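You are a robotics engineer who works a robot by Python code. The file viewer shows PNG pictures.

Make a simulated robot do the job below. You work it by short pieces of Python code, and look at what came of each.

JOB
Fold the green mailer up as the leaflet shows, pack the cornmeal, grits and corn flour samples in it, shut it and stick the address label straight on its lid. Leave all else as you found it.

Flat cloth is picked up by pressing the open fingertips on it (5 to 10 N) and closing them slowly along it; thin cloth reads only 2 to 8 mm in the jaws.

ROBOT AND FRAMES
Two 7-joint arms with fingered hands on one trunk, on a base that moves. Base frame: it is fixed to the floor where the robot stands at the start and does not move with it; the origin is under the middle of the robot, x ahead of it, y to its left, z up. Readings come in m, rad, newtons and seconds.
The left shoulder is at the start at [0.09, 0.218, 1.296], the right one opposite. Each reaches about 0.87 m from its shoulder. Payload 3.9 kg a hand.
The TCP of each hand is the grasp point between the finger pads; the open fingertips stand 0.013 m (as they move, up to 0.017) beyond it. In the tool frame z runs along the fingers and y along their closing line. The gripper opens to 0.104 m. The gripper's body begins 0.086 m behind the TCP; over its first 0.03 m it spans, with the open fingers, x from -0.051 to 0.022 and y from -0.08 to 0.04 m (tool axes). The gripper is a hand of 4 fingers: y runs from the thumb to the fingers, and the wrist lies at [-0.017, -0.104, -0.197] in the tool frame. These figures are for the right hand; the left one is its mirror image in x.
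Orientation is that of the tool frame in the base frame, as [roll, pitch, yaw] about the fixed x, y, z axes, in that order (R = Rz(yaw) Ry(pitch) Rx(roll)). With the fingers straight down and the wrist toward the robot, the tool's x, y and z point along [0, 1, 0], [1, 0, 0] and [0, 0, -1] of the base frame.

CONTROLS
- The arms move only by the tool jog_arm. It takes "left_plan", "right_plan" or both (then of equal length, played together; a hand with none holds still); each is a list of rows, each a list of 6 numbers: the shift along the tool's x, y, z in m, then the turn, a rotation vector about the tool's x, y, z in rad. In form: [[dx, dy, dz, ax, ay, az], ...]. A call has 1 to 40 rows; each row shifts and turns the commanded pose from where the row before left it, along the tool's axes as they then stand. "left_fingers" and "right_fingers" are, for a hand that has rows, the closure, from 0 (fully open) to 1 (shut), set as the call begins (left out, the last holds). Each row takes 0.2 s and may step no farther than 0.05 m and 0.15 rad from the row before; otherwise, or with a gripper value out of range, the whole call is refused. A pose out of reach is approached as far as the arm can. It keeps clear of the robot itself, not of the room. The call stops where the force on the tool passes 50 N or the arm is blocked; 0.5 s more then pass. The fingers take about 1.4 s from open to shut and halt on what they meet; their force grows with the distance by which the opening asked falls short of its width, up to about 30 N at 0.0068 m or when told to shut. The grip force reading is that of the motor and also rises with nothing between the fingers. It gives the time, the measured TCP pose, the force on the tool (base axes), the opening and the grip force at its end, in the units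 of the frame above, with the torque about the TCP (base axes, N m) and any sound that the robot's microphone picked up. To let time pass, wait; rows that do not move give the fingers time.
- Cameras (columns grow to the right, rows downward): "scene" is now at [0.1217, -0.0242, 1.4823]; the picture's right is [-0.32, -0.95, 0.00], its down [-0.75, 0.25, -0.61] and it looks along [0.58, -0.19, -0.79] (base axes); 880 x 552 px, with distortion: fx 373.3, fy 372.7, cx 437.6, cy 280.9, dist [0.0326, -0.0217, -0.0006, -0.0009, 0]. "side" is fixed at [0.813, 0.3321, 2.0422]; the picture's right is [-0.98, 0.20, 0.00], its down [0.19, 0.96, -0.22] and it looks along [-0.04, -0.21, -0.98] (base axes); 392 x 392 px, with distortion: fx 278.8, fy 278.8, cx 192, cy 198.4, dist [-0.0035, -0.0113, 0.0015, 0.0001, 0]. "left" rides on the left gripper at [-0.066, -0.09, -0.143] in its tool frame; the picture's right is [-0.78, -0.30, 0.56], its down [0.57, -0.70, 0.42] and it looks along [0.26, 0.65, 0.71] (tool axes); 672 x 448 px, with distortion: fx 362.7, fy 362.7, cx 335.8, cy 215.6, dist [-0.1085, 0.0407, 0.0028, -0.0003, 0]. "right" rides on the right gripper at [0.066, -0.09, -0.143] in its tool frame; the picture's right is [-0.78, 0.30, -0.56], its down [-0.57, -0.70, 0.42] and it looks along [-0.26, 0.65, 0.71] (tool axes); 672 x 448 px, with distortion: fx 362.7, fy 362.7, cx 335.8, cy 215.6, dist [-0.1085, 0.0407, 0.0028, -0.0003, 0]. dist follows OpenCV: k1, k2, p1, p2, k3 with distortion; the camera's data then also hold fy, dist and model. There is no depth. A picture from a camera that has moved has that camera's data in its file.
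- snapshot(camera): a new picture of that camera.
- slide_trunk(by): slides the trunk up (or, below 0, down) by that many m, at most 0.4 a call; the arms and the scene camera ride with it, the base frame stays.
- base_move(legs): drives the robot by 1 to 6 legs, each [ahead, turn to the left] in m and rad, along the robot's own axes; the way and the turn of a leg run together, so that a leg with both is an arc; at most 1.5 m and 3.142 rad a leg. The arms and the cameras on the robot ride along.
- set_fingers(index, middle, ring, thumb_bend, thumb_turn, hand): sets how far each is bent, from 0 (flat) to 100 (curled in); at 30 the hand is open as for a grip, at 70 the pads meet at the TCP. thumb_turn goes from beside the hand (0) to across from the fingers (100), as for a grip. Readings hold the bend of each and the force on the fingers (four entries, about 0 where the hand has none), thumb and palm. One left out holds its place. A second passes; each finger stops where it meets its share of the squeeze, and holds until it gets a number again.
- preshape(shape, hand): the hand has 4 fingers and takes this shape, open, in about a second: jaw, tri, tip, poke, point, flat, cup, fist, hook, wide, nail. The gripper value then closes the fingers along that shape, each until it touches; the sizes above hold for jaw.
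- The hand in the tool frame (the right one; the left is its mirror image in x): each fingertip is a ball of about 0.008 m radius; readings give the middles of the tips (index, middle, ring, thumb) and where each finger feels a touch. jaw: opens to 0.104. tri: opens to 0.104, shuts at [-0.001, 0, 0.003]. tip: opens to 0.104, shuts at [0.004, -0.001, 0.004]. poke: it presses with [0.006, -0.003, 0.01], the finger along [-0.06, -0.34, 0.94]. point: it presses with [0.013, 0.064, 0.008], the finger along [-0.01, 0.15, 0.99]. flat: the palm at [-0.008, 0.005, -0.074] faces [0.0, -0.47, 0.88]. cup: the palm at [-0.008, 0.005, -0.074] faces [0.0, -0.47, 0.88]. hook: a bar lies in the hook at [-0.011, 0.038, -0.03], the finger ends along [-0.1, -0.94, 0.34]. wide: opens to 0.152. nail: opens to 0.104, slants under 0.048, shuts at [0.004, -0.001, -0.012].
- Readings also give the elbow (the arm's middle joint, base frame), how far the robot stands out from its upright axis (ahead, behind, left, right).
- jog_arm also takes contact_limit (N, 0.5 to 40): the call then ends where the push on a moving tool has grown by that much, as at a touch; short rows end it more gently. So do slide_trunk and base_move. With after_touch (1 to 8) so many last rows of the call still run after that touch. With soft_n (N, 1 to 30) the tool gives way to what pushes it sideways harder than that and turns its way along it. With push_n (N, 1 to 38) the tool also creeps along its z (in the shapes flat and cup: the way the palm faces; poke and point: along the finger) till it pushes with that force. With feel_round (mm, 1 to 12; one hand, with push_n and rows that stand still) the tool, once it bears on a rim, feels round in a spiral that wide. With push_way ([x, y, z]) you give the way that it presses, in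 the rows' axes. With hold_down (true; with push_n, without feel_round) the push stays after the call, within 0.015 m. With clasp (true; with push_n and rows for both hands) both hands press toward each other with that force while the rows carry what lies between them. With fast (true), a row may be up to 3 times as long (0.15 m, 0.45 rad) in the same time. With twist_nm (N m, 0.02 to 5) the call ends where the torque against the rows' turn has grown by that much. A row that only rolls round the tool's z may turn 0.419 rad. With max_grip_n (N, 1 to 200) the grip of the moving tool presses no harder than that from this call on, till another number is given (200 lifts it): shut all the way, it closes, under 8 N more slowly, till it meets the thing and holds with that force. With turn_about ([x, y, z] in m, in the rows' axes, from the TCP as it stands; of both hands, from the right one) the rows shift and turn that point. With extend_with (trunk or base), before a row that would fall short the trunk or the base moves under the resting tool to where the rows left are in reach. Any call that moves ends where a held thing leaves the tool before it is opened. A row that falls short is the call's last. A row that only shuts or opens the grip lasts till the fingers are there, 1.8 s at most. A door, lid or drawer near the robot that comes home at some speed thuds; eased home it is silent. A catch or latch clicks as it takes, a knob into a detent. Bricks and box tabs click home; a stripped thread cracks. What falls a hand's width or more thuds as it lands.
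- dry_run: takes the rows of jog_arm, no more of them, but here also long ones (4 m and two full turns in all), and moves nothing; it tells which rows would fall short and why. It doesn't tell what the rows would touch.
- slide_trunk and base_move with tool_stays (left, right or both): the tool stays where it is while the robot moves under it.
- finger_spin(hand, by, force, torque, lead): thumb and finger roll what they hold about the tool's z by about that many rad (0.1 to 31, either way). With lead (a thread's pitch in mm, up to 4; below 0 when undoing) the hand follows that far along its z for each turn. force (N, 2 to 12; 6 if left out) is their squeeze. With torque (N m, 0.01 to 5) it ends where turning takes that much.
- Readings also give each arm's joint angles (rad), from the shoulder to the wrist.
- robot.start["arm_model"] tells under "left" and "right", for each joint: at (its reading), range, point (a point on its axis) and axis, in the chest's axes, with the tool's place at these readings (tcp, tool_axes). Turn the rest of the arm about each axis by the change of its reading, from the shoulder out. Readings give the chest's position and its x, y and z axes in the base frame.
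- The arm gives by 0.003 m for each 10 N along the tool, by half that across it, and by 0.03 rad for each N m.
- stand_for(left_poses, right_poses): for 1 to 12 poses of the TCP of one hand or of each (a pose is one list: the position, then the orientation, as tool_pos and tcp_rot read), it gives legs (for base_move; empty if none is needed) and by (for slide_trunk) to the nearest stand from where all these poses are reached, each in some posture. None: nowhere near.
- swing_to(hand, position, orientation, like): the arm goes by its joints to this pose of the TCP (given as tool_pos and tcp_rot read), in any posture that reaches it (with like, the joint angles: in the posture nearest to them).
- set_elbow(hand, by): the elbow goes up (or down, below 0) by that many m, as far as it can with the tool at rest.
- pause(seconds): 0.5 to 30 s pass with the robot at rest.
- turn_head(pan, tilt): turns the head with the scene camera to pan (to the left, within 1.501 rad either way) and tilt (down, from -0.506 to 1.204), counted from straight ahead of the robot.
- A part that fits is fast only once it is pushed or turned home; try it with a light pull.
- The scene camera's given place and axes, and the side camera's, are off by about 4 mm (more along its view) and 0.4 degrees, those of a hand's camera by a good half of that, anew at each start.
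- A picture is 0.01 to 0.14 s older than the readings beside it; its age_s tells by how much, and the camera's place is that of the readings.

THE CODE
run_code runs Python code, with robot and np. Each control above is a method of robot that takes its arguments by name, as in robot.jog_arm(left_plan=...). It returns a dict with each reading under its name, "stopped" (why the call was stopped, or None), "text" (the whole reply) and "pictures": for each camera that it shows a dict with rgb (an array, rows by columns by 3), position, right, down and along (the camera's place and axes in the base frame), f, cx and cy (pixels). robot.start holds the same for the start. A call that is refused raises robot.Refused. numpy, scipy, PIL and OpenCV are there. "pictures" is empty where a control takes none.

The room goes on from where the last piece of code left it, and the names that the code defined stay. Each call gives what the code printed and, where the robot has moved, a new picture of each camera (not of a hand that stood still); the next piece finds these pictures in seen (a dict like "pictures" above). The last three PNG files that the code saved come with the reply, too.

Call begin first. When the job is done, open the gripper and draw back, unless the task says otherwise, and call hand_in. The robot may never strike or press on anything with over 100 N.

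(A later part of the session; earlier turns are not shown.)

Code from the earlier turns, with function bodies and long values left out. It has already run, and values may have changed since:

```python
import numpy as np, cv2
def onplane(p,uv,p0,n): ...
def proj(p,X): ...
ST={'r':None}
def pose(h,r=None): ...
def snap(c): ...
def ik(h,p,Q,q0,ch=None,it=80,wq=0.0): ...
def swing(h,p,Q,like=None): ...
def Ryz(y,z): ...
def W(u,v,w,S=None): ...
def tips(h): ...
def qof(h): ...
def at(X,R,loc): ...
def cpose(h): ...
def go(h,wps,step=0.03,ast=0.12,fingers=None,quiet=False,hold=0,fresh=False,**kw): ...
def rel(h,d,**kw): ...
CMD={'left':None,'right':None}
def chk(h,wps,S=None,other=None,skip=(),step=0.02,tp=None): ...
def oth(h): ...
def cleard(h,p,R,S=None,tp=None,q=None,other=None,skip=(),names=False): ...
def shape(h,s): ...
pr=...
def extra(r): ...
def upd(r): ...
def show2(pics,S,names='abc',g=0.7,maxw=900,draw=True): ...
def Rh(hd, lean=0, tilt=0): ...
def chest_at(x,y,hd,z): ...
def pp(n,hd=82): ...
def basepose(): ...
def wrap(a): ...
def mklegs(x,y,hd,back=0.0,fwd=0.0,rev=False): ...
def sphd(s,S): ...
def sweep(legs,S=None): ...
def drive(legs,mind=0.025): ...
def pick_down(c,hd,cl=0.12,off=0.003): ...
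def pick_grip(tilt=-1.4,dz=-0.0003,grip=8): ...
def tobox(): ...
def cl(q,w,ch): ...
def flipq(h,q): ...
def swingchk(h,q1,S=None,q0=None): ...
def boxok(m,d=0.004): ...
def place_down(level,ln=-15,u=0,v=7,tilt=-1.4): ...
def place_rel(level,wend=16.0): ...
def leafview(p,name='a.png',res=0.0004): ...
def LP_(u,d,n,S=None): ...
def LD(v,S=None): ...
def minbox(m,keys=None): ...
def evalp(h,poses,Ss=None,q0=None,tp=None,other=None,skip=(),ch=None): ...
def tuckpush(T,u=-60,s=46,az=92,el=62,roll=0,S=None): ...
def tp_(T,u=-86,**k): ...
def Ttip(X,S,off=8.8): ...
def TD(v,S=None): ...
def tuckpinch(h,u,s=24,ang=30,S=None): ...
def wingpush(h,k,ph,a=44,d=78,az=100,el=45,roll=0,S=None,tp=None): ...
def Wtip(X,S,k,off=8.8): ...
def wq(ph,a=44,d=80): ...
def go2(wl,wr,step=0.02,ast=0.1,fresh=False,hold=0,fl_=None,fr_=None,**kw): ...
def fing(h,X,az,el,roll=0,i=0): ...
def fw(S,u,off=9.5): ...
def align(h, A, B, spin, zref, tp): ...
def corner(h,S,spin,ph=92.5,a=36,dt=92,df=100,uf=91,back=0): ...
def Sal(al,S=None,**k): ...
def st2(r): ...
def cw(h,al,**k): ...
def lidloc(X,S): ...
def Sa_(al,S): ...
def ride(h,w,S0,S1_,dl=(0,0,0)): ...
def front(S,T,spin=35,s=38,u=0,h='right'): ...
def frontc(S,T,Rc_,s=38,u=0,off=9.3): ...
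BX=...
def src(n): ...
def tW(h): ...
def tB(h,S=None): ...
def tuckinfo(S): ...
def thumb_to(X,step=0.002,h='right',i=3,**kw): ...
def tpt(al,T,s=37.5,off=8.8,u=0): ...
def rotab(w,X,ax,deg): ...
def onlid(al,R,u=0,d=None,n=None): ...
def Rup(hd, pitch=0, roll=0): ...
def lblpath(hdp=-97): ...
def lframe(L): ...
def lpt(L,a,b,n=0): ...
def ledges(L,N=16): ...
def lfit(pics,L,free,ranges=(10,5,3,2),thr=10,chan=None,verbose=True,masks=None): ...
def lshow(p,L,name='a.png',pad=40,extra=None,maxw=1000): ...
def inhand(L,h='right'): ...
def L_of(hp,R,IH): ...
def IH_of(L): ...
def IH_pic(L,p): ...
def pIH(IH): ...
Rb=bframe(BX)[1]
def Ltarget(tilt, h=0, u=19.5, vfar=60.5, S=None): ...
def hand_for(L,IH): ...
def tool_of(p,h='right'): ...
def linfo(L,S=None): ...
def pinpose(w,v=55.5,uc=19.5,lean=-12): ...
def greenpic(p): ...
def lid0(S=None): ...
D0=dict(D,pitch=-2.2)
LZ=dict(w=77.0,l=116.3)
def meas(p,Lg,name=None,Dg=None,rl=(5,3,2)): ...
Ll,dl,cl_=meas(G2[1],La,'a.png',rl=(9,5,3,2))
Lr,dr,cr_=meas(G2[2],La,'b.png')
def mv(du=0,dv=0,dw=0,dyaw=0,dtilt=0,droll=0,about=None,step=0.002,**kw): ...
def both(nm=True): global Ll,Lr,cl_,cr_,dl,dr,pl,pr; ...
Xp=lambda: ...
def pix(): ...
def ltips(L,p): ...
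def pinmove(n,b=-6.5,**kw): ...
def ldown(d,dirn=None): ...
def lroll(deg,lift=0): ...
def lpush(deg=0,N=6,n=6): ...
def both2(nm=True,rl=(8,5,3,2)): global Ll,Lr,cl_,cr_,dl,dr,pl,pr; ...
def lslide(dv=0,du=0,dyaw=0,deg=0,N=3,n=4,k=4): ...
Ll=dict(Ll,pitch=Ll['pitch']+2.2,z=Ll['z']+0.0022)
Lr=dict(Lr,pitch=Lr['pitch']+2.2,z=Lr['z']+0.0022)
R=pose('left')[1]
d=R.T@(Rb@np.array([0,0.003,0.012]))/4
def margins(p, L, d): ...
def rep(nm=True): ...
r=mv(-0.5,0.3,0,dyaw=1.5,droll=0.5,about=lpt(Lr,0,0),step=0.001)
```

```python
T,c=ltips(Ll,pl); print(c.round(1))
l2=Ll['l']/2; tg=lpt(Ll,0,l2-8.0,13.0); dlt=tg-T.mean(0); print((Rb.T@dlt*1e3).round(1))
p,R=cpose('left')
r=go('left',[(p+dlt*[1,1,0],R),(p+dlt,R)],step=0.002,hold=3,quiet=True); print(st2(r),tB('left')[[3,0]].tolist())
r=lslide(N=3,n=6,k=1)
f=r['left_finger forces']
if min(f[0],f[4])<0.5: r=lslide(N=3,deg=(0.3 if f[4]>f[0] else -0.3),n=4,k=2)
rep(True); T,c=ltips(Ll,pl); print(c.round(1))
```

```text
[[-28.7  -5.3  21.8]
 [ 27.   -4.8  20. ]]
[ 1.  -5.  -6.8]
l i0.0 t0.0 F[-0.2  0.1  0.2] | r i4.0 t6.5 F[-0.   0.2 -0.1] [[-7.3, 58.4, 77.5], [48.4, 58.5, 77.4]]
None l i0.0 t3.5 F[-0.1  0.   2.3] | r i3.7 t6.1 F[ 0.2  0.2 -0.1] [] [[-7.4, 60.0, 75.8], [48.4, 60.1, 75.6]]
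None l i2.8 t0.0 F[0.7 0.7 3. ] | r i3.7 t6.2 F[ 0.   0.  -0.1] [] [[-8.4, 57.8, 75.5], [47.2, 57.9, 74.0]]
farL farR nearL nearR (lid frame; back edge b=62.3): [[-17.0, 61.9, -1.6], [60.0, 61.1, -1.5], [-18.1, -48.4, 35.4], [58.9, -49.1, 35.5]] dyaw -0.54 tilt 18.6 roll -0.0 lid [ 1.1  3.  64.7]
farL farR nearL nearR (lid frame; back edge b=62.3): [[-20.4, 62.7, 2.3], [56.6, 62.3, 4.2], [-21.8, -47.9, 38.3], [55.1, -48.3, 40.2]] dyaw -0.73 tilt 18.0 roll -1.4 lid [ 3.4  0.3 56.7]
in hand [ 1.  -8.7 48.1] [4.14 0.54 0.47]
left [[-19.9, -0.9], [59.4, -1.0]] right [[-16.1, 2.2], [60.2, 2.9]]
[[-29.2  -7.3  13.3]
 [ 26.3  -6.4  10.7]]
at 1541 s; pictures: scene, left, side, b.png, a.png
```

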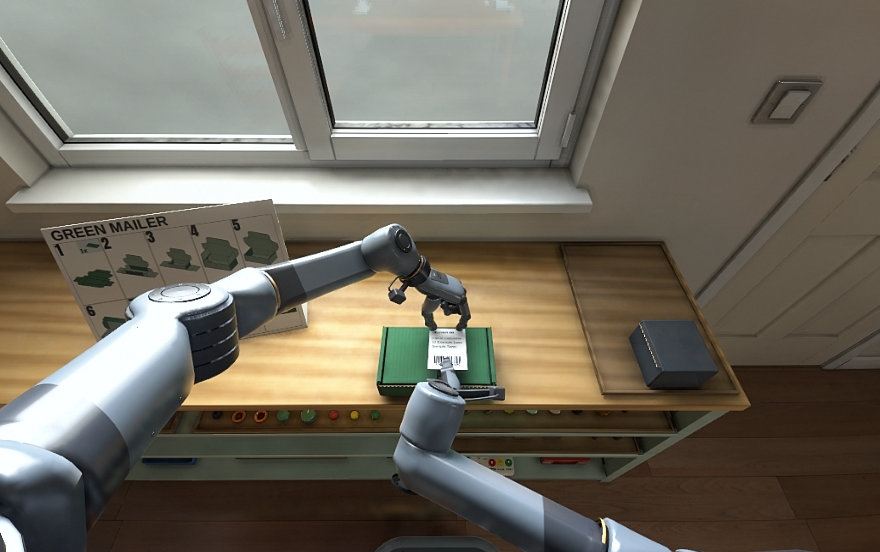

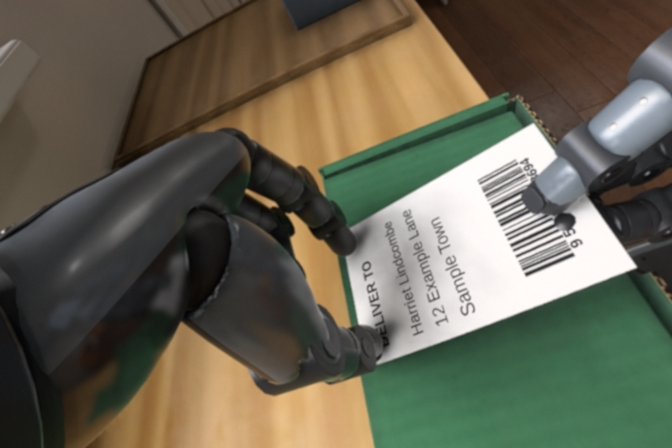

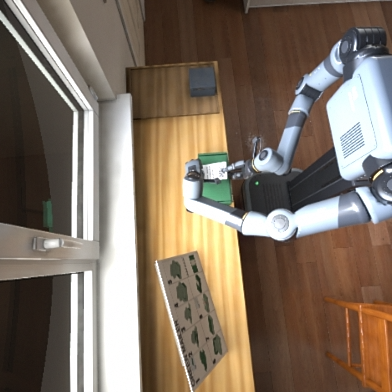

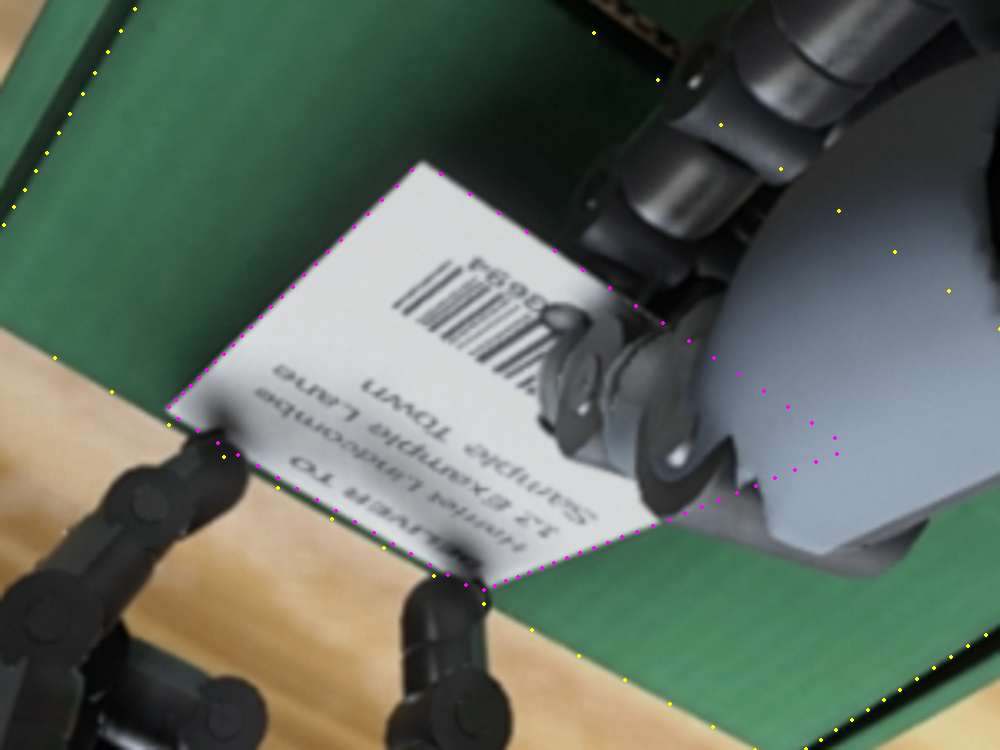

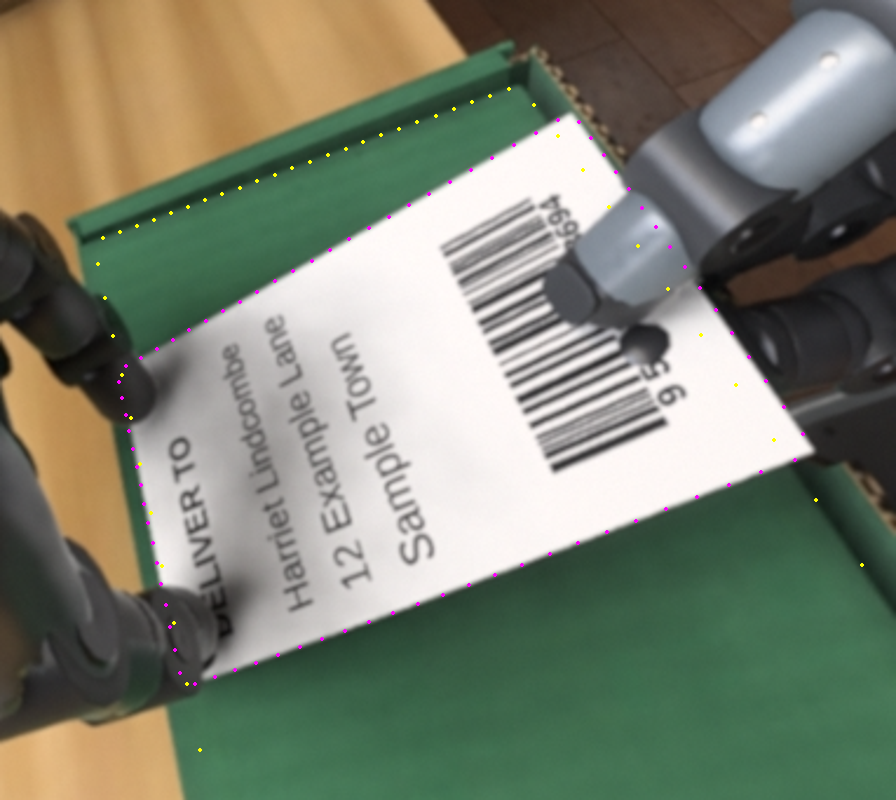

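```python
r=mv(0.6,1.2,0,step=0.0012); print(st2(r))
f=r['left_finger forces']
if min(f[0],f[4])<0.5: r=lslide(N=3,deg=(0.15 if f[4]>f[0] else -0.15),n=3,k=1)
pr=snap('right'); Lr,dr,cr_=meas(pr,Lr,'b.png')
pl=snap('left'); Ll,dl,cl_=meas(pl,Ll,'a.png',Dg=dict(D0,x=D0['x']+0.0015,z=D0['z']+0.0015)); print(np.array(margins(pl,Ll,dl)).tolist())
```

```text
[3.5, 3.2, 0.1, 0.1, 6.3, 0.0] [ 0.1 -1.6  0. ] [[28.2, -37.7, 85.5], [10.7, -38.8, 85.4]] []
l i1.7 t1.1 F[0.2 1.2 2.8] | r i3.5 t6.3 F[ 0.1 -1.6  0. ]
farL farR nearL nearR (lid frame; back edge b=62.3): [[-17.1, 62.1, -1.5], [59.9, 62.2, -1.5], [-16.9, -48.1, 35.7], [60.1, -48.0, 35.7]] dyaw 0.09 tilt 18.7 roll -0.0 lid [ 1.   1.8 63.9]
farL farR nearL nearR (lid frame; back edge b=62.3): [[-13.6, 59.8, -4.9], [63.4, 60.2, -3.2], [-13.9, -50.6, 31.7], [63.1, -50.2, 33.4]] dyaw -0.15 tilt 18.3 roll -1.4 lid [-3.7  3.2 64.1]
[[-14.7, 3.6], [61.3, 2.8]]
at 1542 s; pictures: scene, side, b.png, a.png
```

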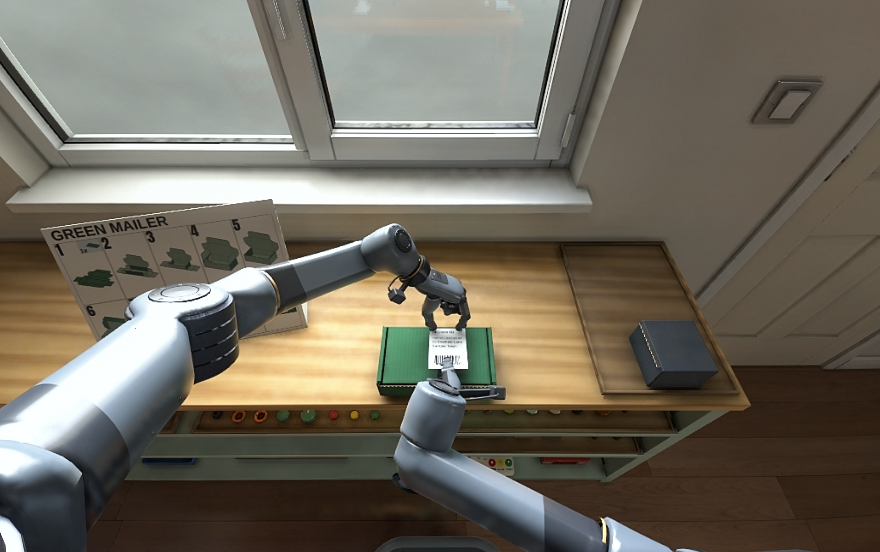

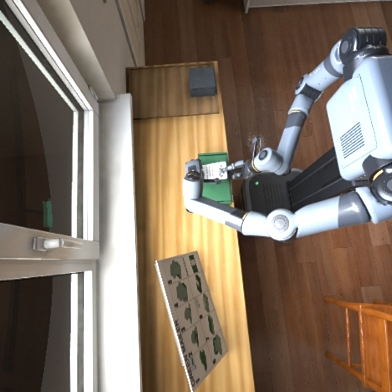

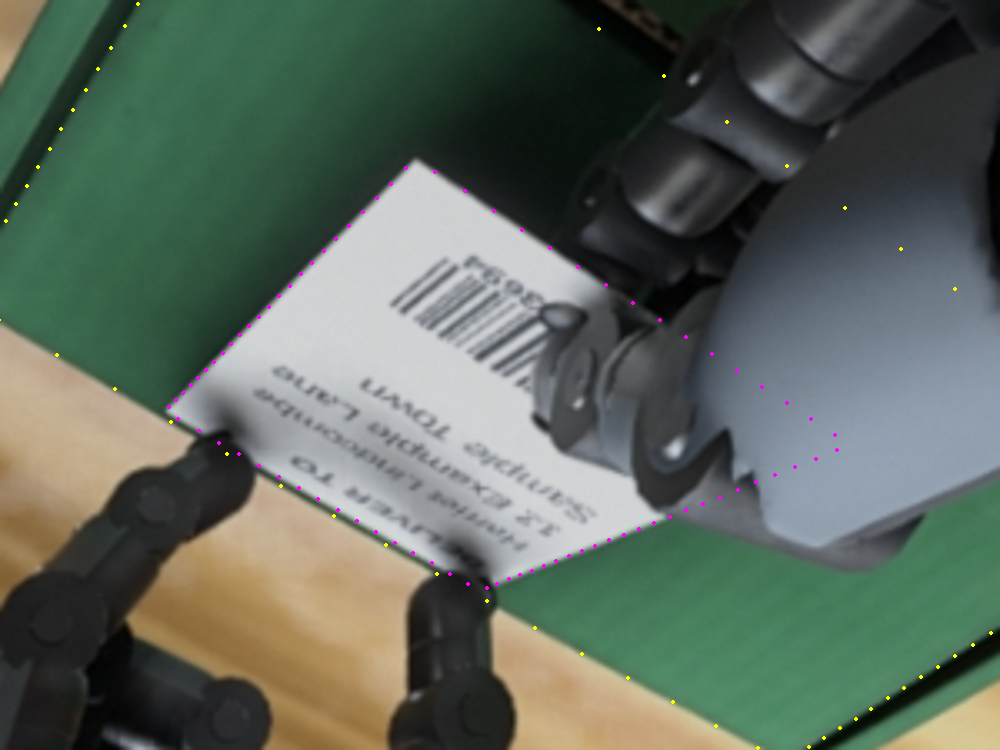

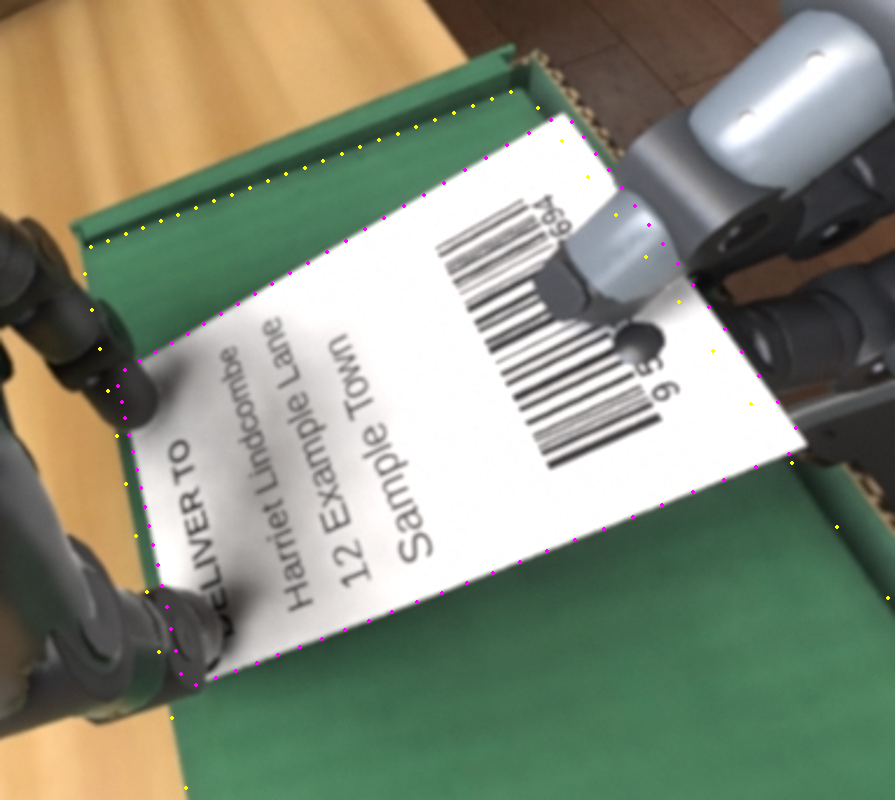

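```python
p,R=cpose('right')
wps=[(p+Rb@np.array([du,dv,dw])*1e-3,R) for du,dv,dw in [(0,-7,-1),(0,-14,-3),(0,-19,-4.5),(0,-25,-6),(0,-33,-6.5),(0,-43,-5)]]
r=upd(robot.set_fingers(thumb_bend=60,hand='right')); print(st2(r))
r=go('right',wps,step=0.0035,hold=2,quiet=True); print(r['stopped'],st2(r),tB('right')[[0,1]].tolist(),extra(r))
def flatguess(d,a=21.5,b=0):
    X=lpt(d,a,b,0.3); return dict(d,x=X[0],y=X[1],z=X[2],**LZ)
pr=snap('right'); pl=snap('left')
Lr,dr,cr_=meas(pr,flatguess(dr),'b.png',rl=(8,5,3,2))
Ll,dl,cl_=meas(pl,flatguess(dl,24.5),'a.png',Dg=dict(D0,x=D0['x']+0.0015,z=D0['z']+0.0015),rl=(10,6,3,2)); print(np.array(margins(pl,Ll,dl)).tolist())
```

```text
l i0.6 t3.5 F[-0.3  0.9  3.1] | r i0.4 t0.0 F[ 0.  -0.8  0. ]
None l i1.8 t1.2 F[-0.6  0.3  3. ] | r i0.0 t0.0 F[0.2 0.  0.4] [[26.0, -78.2, 85.1], [8.6, -78.1, 81.0]] []
farL farR nearL nearR (lid frame; back edge b=62.3): [[-17.4, 63.4, -1.4], [59.6, 61.2, -1.7], [-20.6, -52.9, -1.1], [56.3, -55.0, -1.4]] dyaw -1.60 tilt 0.1 roll 0.3 lid [ 1.4  0.5 64. ]
farL farR nearL nearR (lid frame; back edge b=62.3): [[-14.7, 59.4, -2.9], [62.2, 57.2, -1.2], [-18.1, -56.8, -4.4], [58.9, -59.1, -2.7]] dyaw -1.66 tilt -0.7 roll -1.2 lid [-2.2  2.1 63.2]
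[[-15.4, 3.6], [61.4, 5.4]]
at 1547 s; pictures: scene, right, side, b.png, a.png
```

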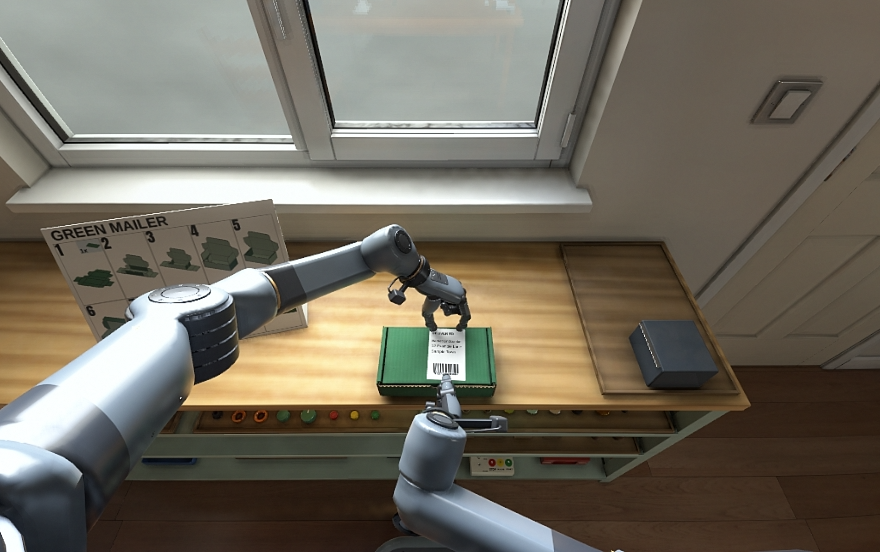

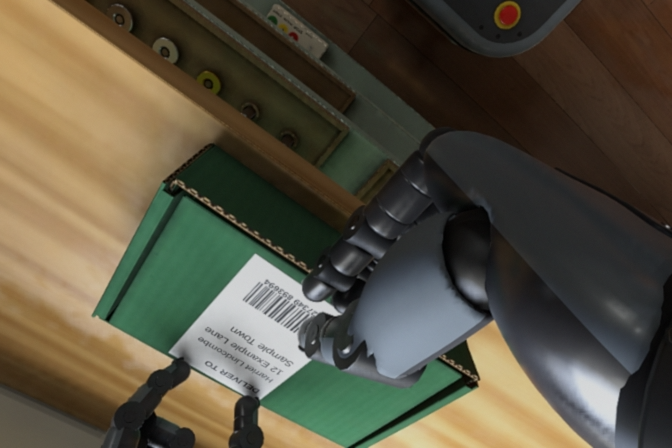

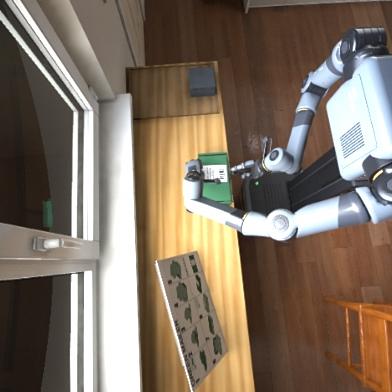

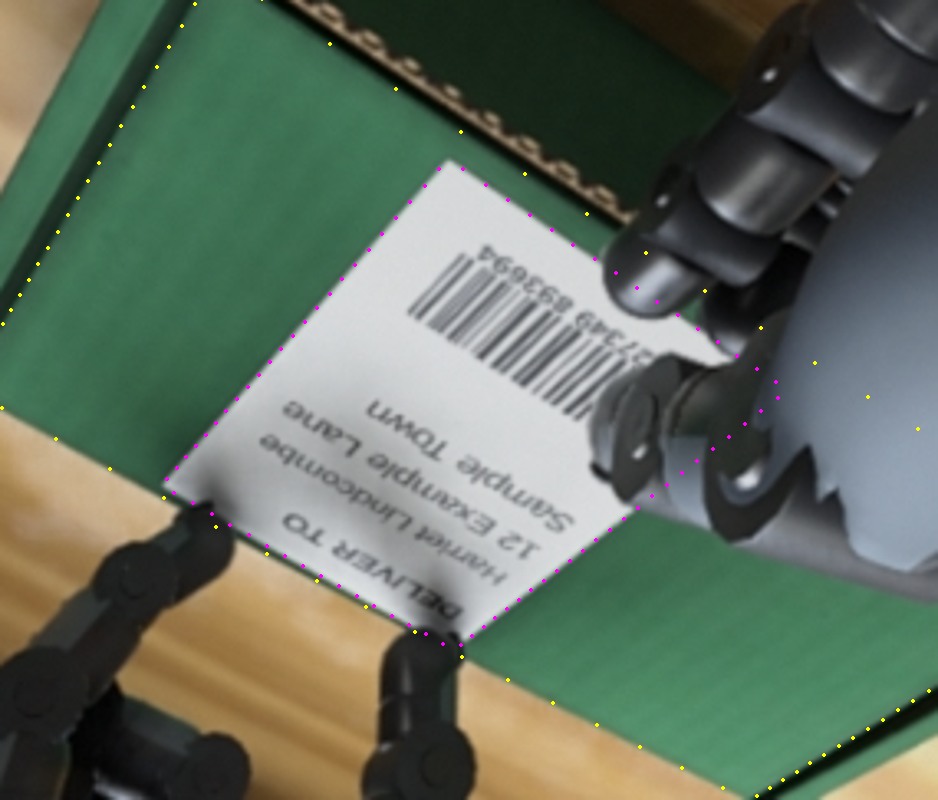

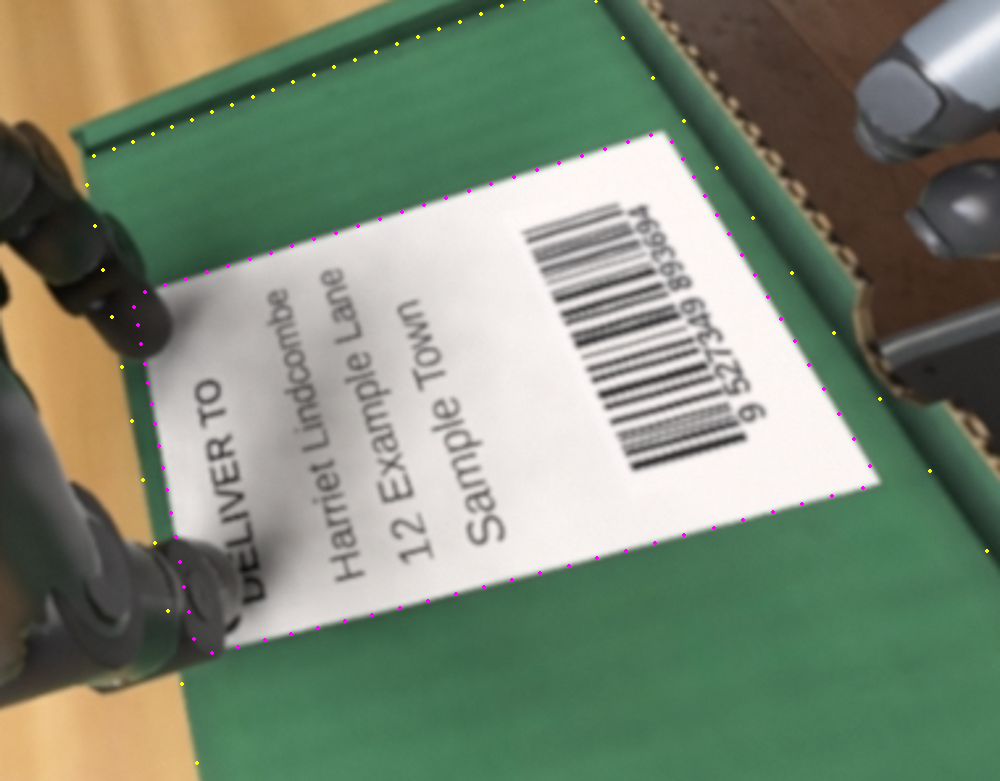

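```python
p,R=cpose('right')
w1=(p+Rb@np.array([0.01,-0.02,0.02]),R); w2=(np.array([0.58,-0.20,1.02]),Rup(-30,30))
m=chk('right',[w1,w2],BX,oth('right'))
if m['ok']:
    r=go('right',[w1,w2],step=0.02,ast=0.08,hold=2,quiet=True); print(r['stopped'],st2(r),qof('right').round(2))
def Rdn(hd,pitch):
    z=np.array([np.cos(np.radians(hd))*np.cos(np.radians(pitch)),np.sin(np.radians(hd))*np.cos(np.radians(pitch)),-np.sin(np.radians(pitch))])
    return Ryz([0,0,1],z)
Pn=(np.array([0.57,-0.15,0.99]),Rdn(5,62))
qn=ik('right',*Pn,np.array([-0.42,0.15,-0.84,1.93,-1.02,-0.77,1.31]))[0]; print(qn.round(2))
print(swingchk('right',qn))
```

```text
chk right  | every row is in reach
None l i3.1 t0.0 F[0.2 0.5 3.5] | r i0.0 t0.1 F[ 0.7 -0.1 -0.4] [-0.05  0.42 -0.6   2.31 -0.03 -1.83 -2.08]
[-0.48  0.68 -0.54  2.25 -0.59 -0.53  0.99]
swing {} [ 0.57  -0.229  0.984 -0.888] [ 0.58  -0.15   1.022 -0.438]
0.11335007954055398
at 1551 s; pictures: scene, right, side
```

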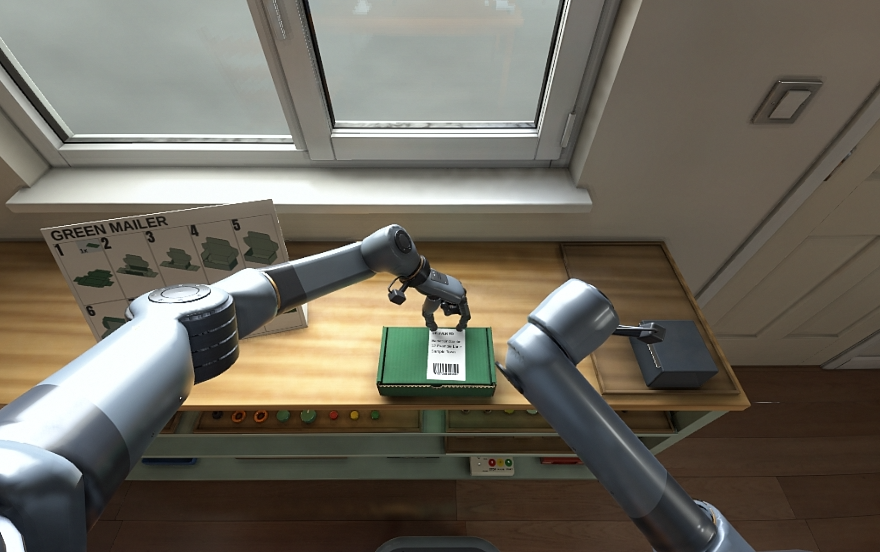

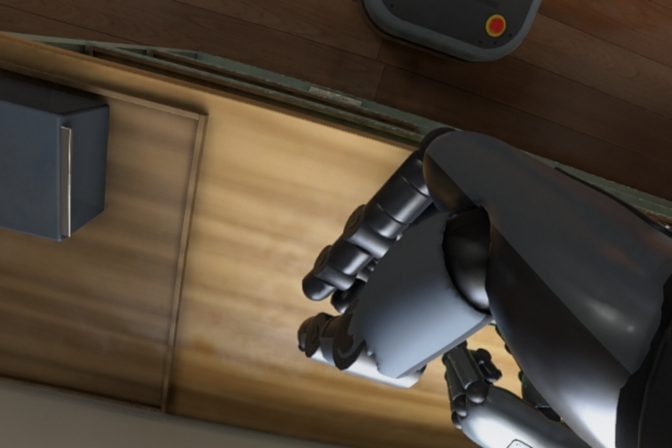

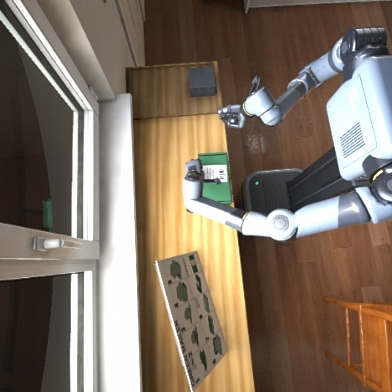

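```python
r=swing('right',*Pn,like=[float(x) for x in qn]); CMD['right']=Pn
shape('right','poke'); TPK=tips('right'); print(TPK.round(4), st2(ST['r']))
Rq=Rdn(BX['yaw']+8,52)
def lidw(v): return 64.3-(64.5-v)*np.tan(np.radians(2.4))
def pk_(u,v,h=0): return at(W(u,v,lidw(v)+7.6+h,BX),Rq,TPK[0])
for u,v in [(20,-42),(20,0),(20,45),(-10,45),(50,45)]:
    print(u,v,{k:(round(x[0]*1e3,1),str(x[1])) for k,x in cleard('right',*pk_(u,v),BX,other=oth('right'),names=True,skip=('idxT','idx3')).items() if x[0]<0.02})
m=chk('right',[pk_(20,-42,40),pk_(20,-42,2)],BX,oth('right'))
pl=snap('left'); Ll,dl,cl_=meas(pl,Ll,'a.png',Dg=dict(D0,x=D0['x']+0.0015,z=D0['z']+0.0015))
```

```text
t 1554.5 stopped: None
 right pos [0.5709, -0.15, 0.9905] rot [2.655, 0.0, 1.66] F [0.9, 0.8, 0.0] T [-0.01, -0.01, 0.02] gap 0.01 ff [0.0, 0.0, 0.0, 0.0, 0.0, 0.0]
  | left_still pressing with: 3
  | left_touch: [[-0.005, 0.0279, 0.0124], -, -, [0.0061, -0.0307, 0.0125]]
[-0.496, 0.648, -0.538, 2.253, -0.569, -0.536, 0.939] [0.0666, -0.3062, 1.13]
[[ 0.0064  0.001   0.0033]
 [-0.0111 -0.0027 -0.0453]
 [-0.0302 -0.0063 -0.0539]
 [ 0.0068 -0.0039 -0.0392]] l i3.3 t0.0 F[-0.6  0.6  3.2] | r i0.0 t0.0 F[-0.3  0.3  0.3]
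20 -42 {'F': (np.float64(10.2), 'th2'), 'lid': (np.float64(16.7), 'idx2')}
20 0 {'F': (np.float64(10.2), 'th1'), 'lid': (np.float64(10.9), 'th2'), 'T': (np.float64(14.4), 'th2')}
20 45 {'lid': (np.float64(10.7), 'th2'), 'other': (np.float64(3.2), 'ring1')}
-10 45 {'lid': (np.float64(10.7), 'th2'), 'other': (np.float64(0.2), 'idx2')}
50 45 {'lid': (np.float64(10.7), 'th2'), 'other': (np.float64(1.9), 'mid1')}
chk right lid/idxT:1 | every row is in reach
farL farR nearL nearR (lid frame; back edge b=62.3): [[-14.9, 59.5, -3.0], [62.1, 57.3, -1.2], [-18.1, -56.8, -4.4], [58.8, -58.9, -2.6]] dyaw -1.59 tilt -0.7 roll -1.2 lid [-2.   1.9 63.1]
at 1557 s; pictures: scene, right, side, a.png
```

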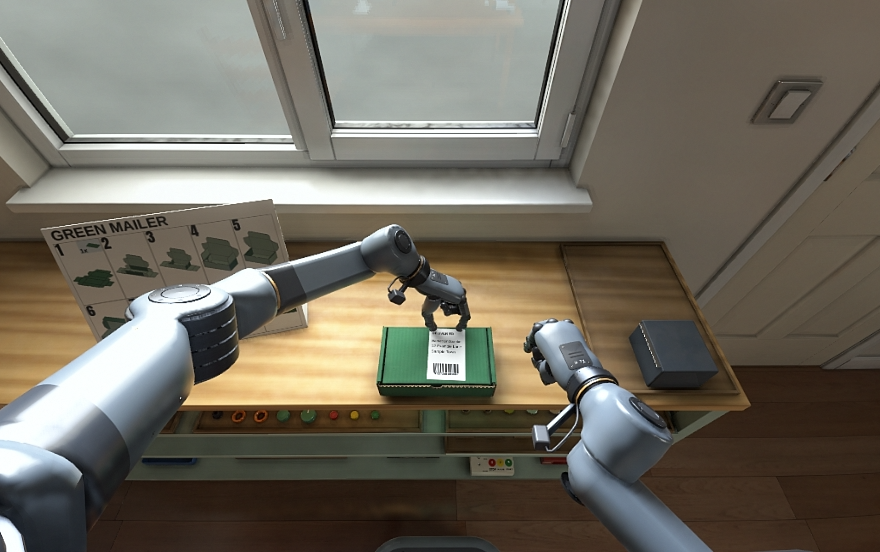

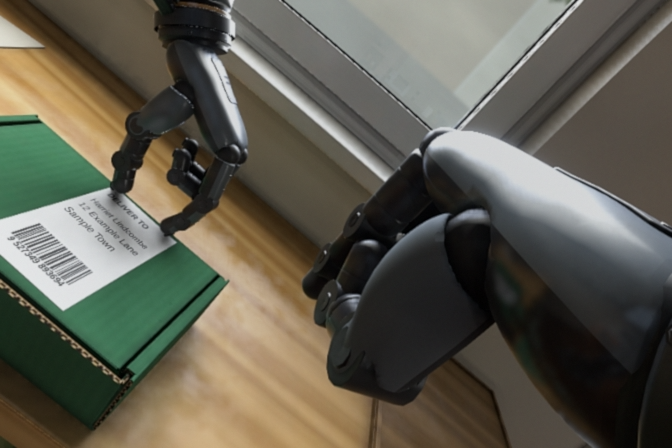

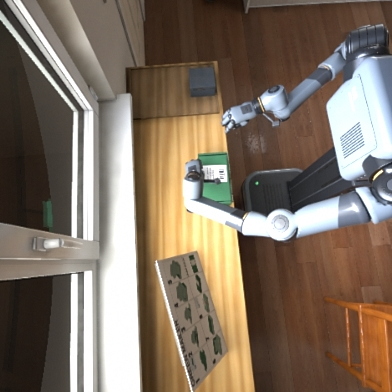

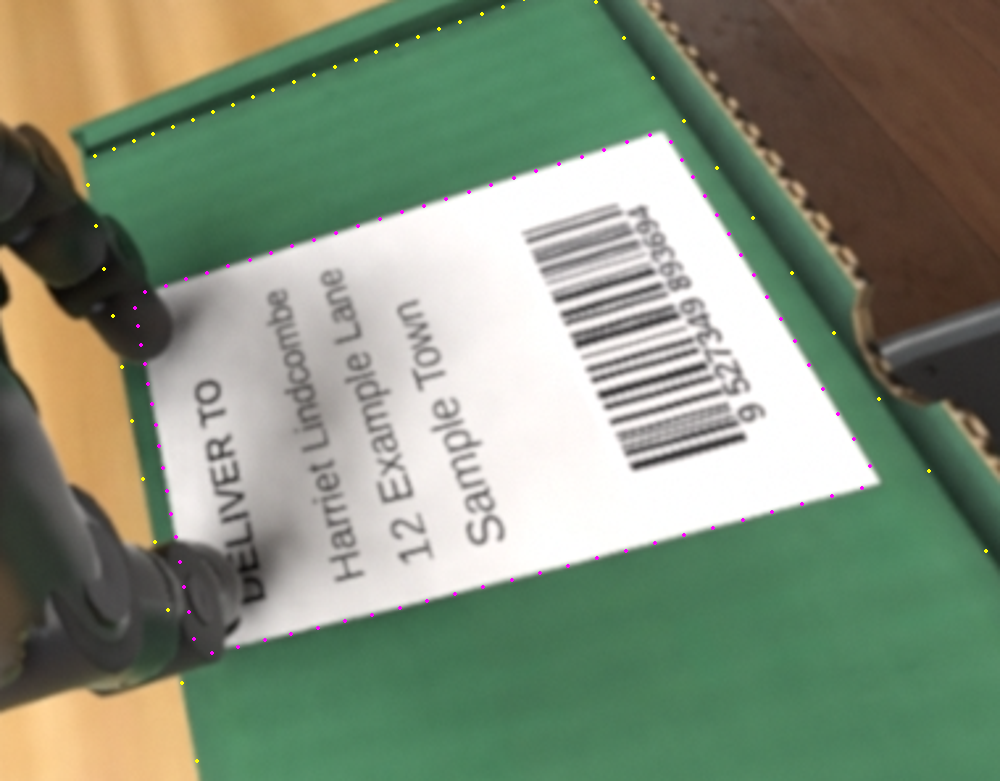

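```python
r=go('right',[pk_(20,-44,45)],step=0.02,hold=1,quiet=True)
r=go('right',[pk_(20,-44,5)],step=0.006,hold=3,quiet=True); print(st2(r),tB('right')[0])
def rpush(du=0,dv=0,N=1.5,k=1,n=4,**kw):
    R=pose('right')[1]; way=[float(x) for x in R.T@np.array([0,0,-1.])]; d=R.T@Rb@np.array([du,dv,dv*0.042])*1e-3
    rows=[[float(x) for x in d/k]+[0.,0.,0.]]*k+[[0.]*6]*n
    r=upd(robot.jog_arm(right_plan=rows,push_n=N,push_way=way,**kw)); CMD['right']=pose('right'); print(r['stopped'],st2(r),extra(r),tB('right')[0].tolist()); return r
for k in range(8):
    if r['right_finger forces'][0]>0.5: break
    r=rel('right',[0,0,-1],step=0.001,hold=3); print(st2(r),tB('right')[0])
pl=snap('left'); Ll,dl,cl_=meas(pl,Ll,None,Dg=dl)
r=rpush(du=2.5,N=1.5,k=4)
pl=snap('left'); Ll,dl,cl_=meas(pl,Ll,'a.png',Dg=dl)
```

```text
l i3.2 t0.0 F[-0.4  0.4  2.8] | r i0.1 t0.0 F[0.2 0.  0.2] [ 19.7 -46.   73.2]
l i0.3 t2.4 F[0.  0.3 2.8] | r i0.0 t0.0 F[ 0.  -0.1  0.1] [ 19.9 -45.5  71.7]
l i2.7 t0.3 F[-0.3  0.5  2.9] | r i0.0 t0.0 F[-0.1 -0.2  0.2] [ 20.6 -45.9  70.6]
l i3.7 t0.1 F[-0.9 -0.   3.7] | r i0.0 t0.0 F[-0.  -0.1  0.2] [ 20.  -45.2  69.1]
l i2.9 t0.1 F[-0.7 -0.   3. ] | r i0.1 t0.1 F[ 0.3 -0.1  0.2] [ 20.  -47.1  68.4]
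l i2.5 t0.5 F[-0.7  0.4  3.2] | r i0.0 t0.0 F[-0.2  0.   0.1] [ 20.5 -45.7  66.3]
l i3.1 t0.1 F[-0.9  0.   3.6] | r i0.3 t0.0 F[-0.   0.2 -0.1] [ 19.5 -46.8  65.9]
l i2.1 t1.6 F[0.  0.2 2.1] | r i0.9 t0.0 F[ 0.2 -0.2  0.6] [ 20.  -46.4  66. ]
farL farR nearL nearR (lid frame; back edge b=62.3): [[-14.7, 59.4, -2.8], [62.2, 57.3, -1.2], [-17.9, -56.8, -4.2], [59.1, -58.9, -2.6]] dyaw -1.56 tilt -0.7 roll -1.1 lid [-1.9  2.8 63.7]
None l i3.2 t0.0 F[-0.1  0.6  3.3] | r i1.5 t0.0 F[-0.6  0.4  1.4] [] [20.2, -45.9, 64.5]
farL farR nearL nearR (lid frame; back edge b=62.3): [[-15.0, 59.3, -2.7], [61.9, 57.1, -0.9], [-18.4, -56.9, -4.2], [58.6, -59.2, -2.5]] dyaw -1.66 tilt -0.7 roll -1.3 lid [-1.1  2.5 61.8]
at 1570 s; pictures: scene, right, side, a.png
```

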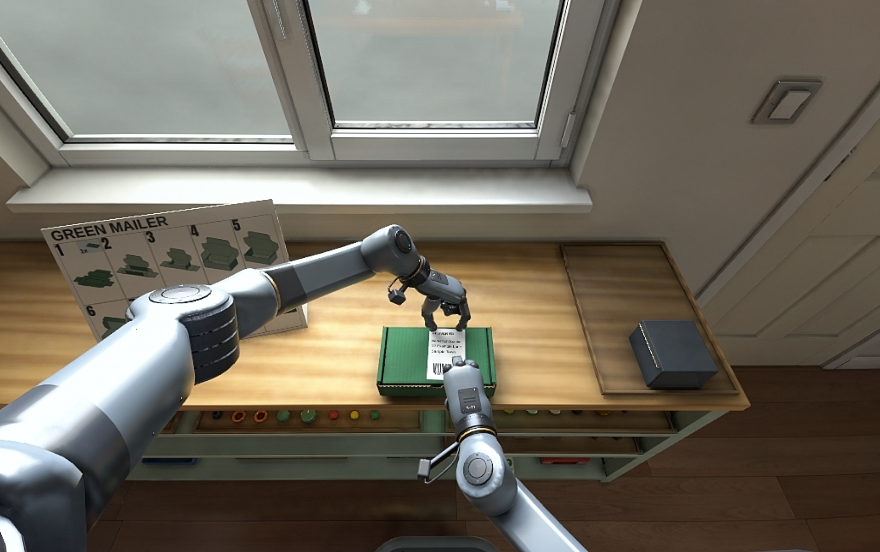

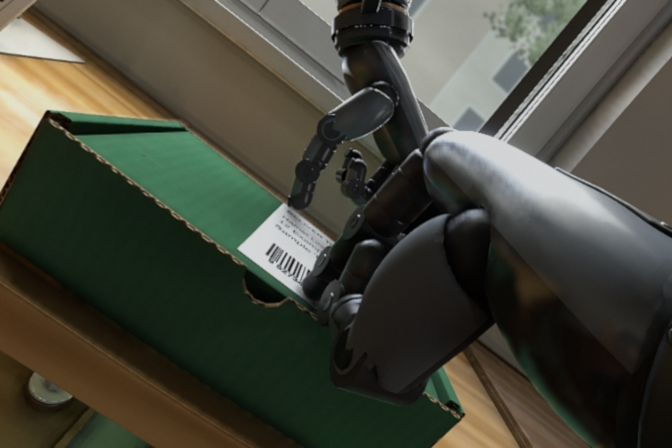

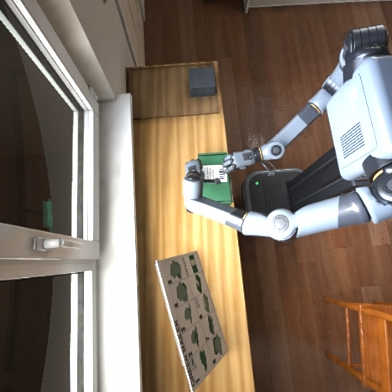

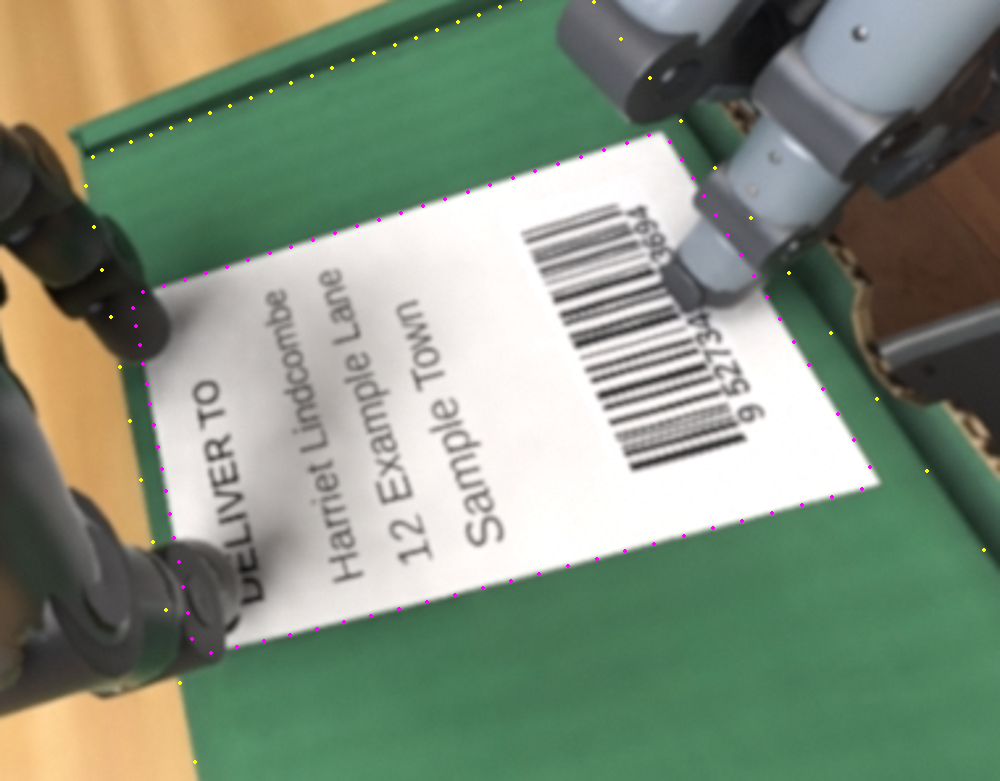

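```python
for k in range(2):
    r=rpush(du=2.5,N=1.5,k=4)
    pl=snap('left'); Ll,dl,cl_=meas(pl,Ll,'a.png',Dg=dl); print('lid yaw %.2f'%dl['yaw'])
    if Ll['yaw']-dl['yaw']>-0.6: break
```

```text
None l i2.6 t0.0 F[-0.5  0.1  3.1] | r i1.5 t0.1 F[-0.2  0.1  1.5] [] [24.4, -44.2, 64.3]
farL farR nearL nearR (lid frame; back edge b=62.3): [[-14.7, 59.5, -2.9], [62.3, 57.1, -1.2], [-18.2, -56.8, -4.1], [58.8, -59.1, -2.5]] dyaw -1.73 tilt -0.6 roll -1.2 lid [-1.3  2.5 61.9]
lid yaw -7.44
None l i2.5 t0.1 F[-0.4  0.1  2.3] | r i1.8 t0.0 F[-0.3 -0.1  1.4] [] [26.2, -47.0, 64.0]
farL farR nearL nearR (lid frame; back edge b=62.3): [[-15.0, 59.4, -2.6], [62.0, 57.0, -0.9], [-18.5, -56.9, -3.9], [58.5, -59.2, -2.2]] dyaw -1.73 tilt -0.7 roll -1.2 lid [-1.1  2.5 61.6]
lid yaw -7.40
at 1574 s; pictures: scene, right, side, a.png
```

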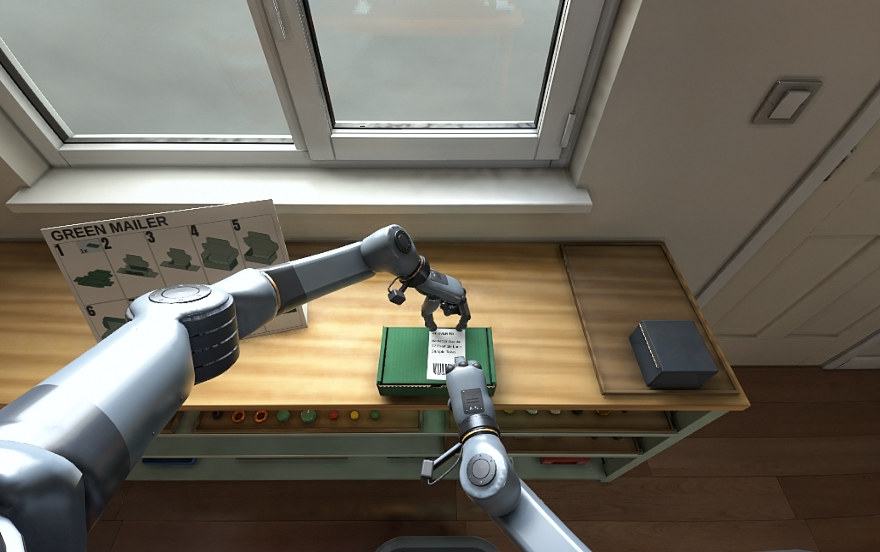

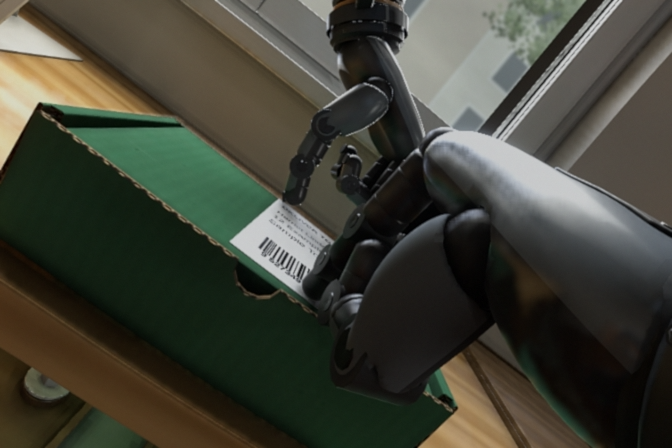

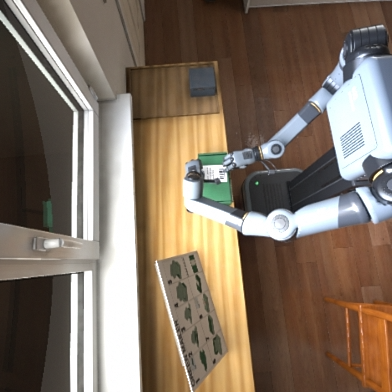

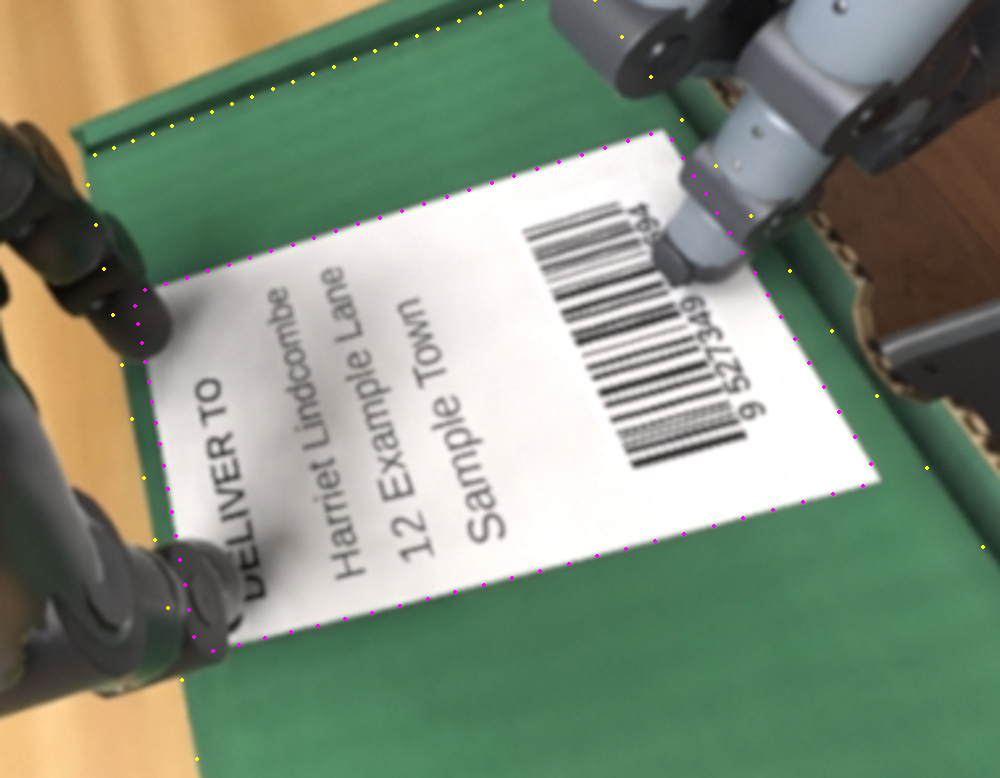

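```python
r=lslide(N=9,n=10,k=1)
r=rpush(N=8,k=1,n=14)
r=rel('right',[0,0,10],step=0.004,hold=1); print(st2(r))
R=pose('left')[1]; d=R.T@np.array([0,0,0.02])/4
r=upd(robot.jog_arm(left_plan=[[float(x) for x in d]+[0,0,0]]*4+[[0.]*6]*2)); CMD['left']=pose('left'); print(r['stopped'],st2(r))
r=rel('left',[-40,0,50],step=0.015,hold=2); print(st2(r))
pl=snap('left'); Ll,dl,cl_=meas(pl,Ll,'a.png',Dg=dl)
```

```text
None l i4.7 t6.1 F[-1.  -0.2  8.4] | r i1.6 t0.0 F[-0.1  0.4  1.8] [] [[-5.7, 59.2, 72.9], [49.0, 59.6, 72.6]]
None l i4.6 t5.1 F[-0.2  1.4  8.6] | r i8.1 t0.0 F[ 0.8 -2.1  7. ] [] [27.0, -45.6, 64.5]
l i3.9 t4.5 F[ 0.5 -0.   8. ] | r i0.0 t0.1 F[-0.2 -0.1 -0.1]
None l i0.1 t0.1 F[-0.2  0.  -0.4] | r i0.0 t0.0 F[ 0.2 -0.1 -0.6]
l i0.0 t0.0 F[-0.3  0.   0.2] | r i0.1 t0.0 F[ 0.1 -0.2  0. ]
farL farR nearL nearR (lid frame; back edge b=62.3): [[-13.8, 59.4, -4.3], [63.1, 57.0, -2.3], [-17.5, -56.8, -5.2], [59.5, -59.3, -3.2]] dyaw -1.82 tilt -0.5 roll -1.4 lid [-1.   3.4 64.4]
at 1585 s; pictures: scene, right, left, side, a.png
```

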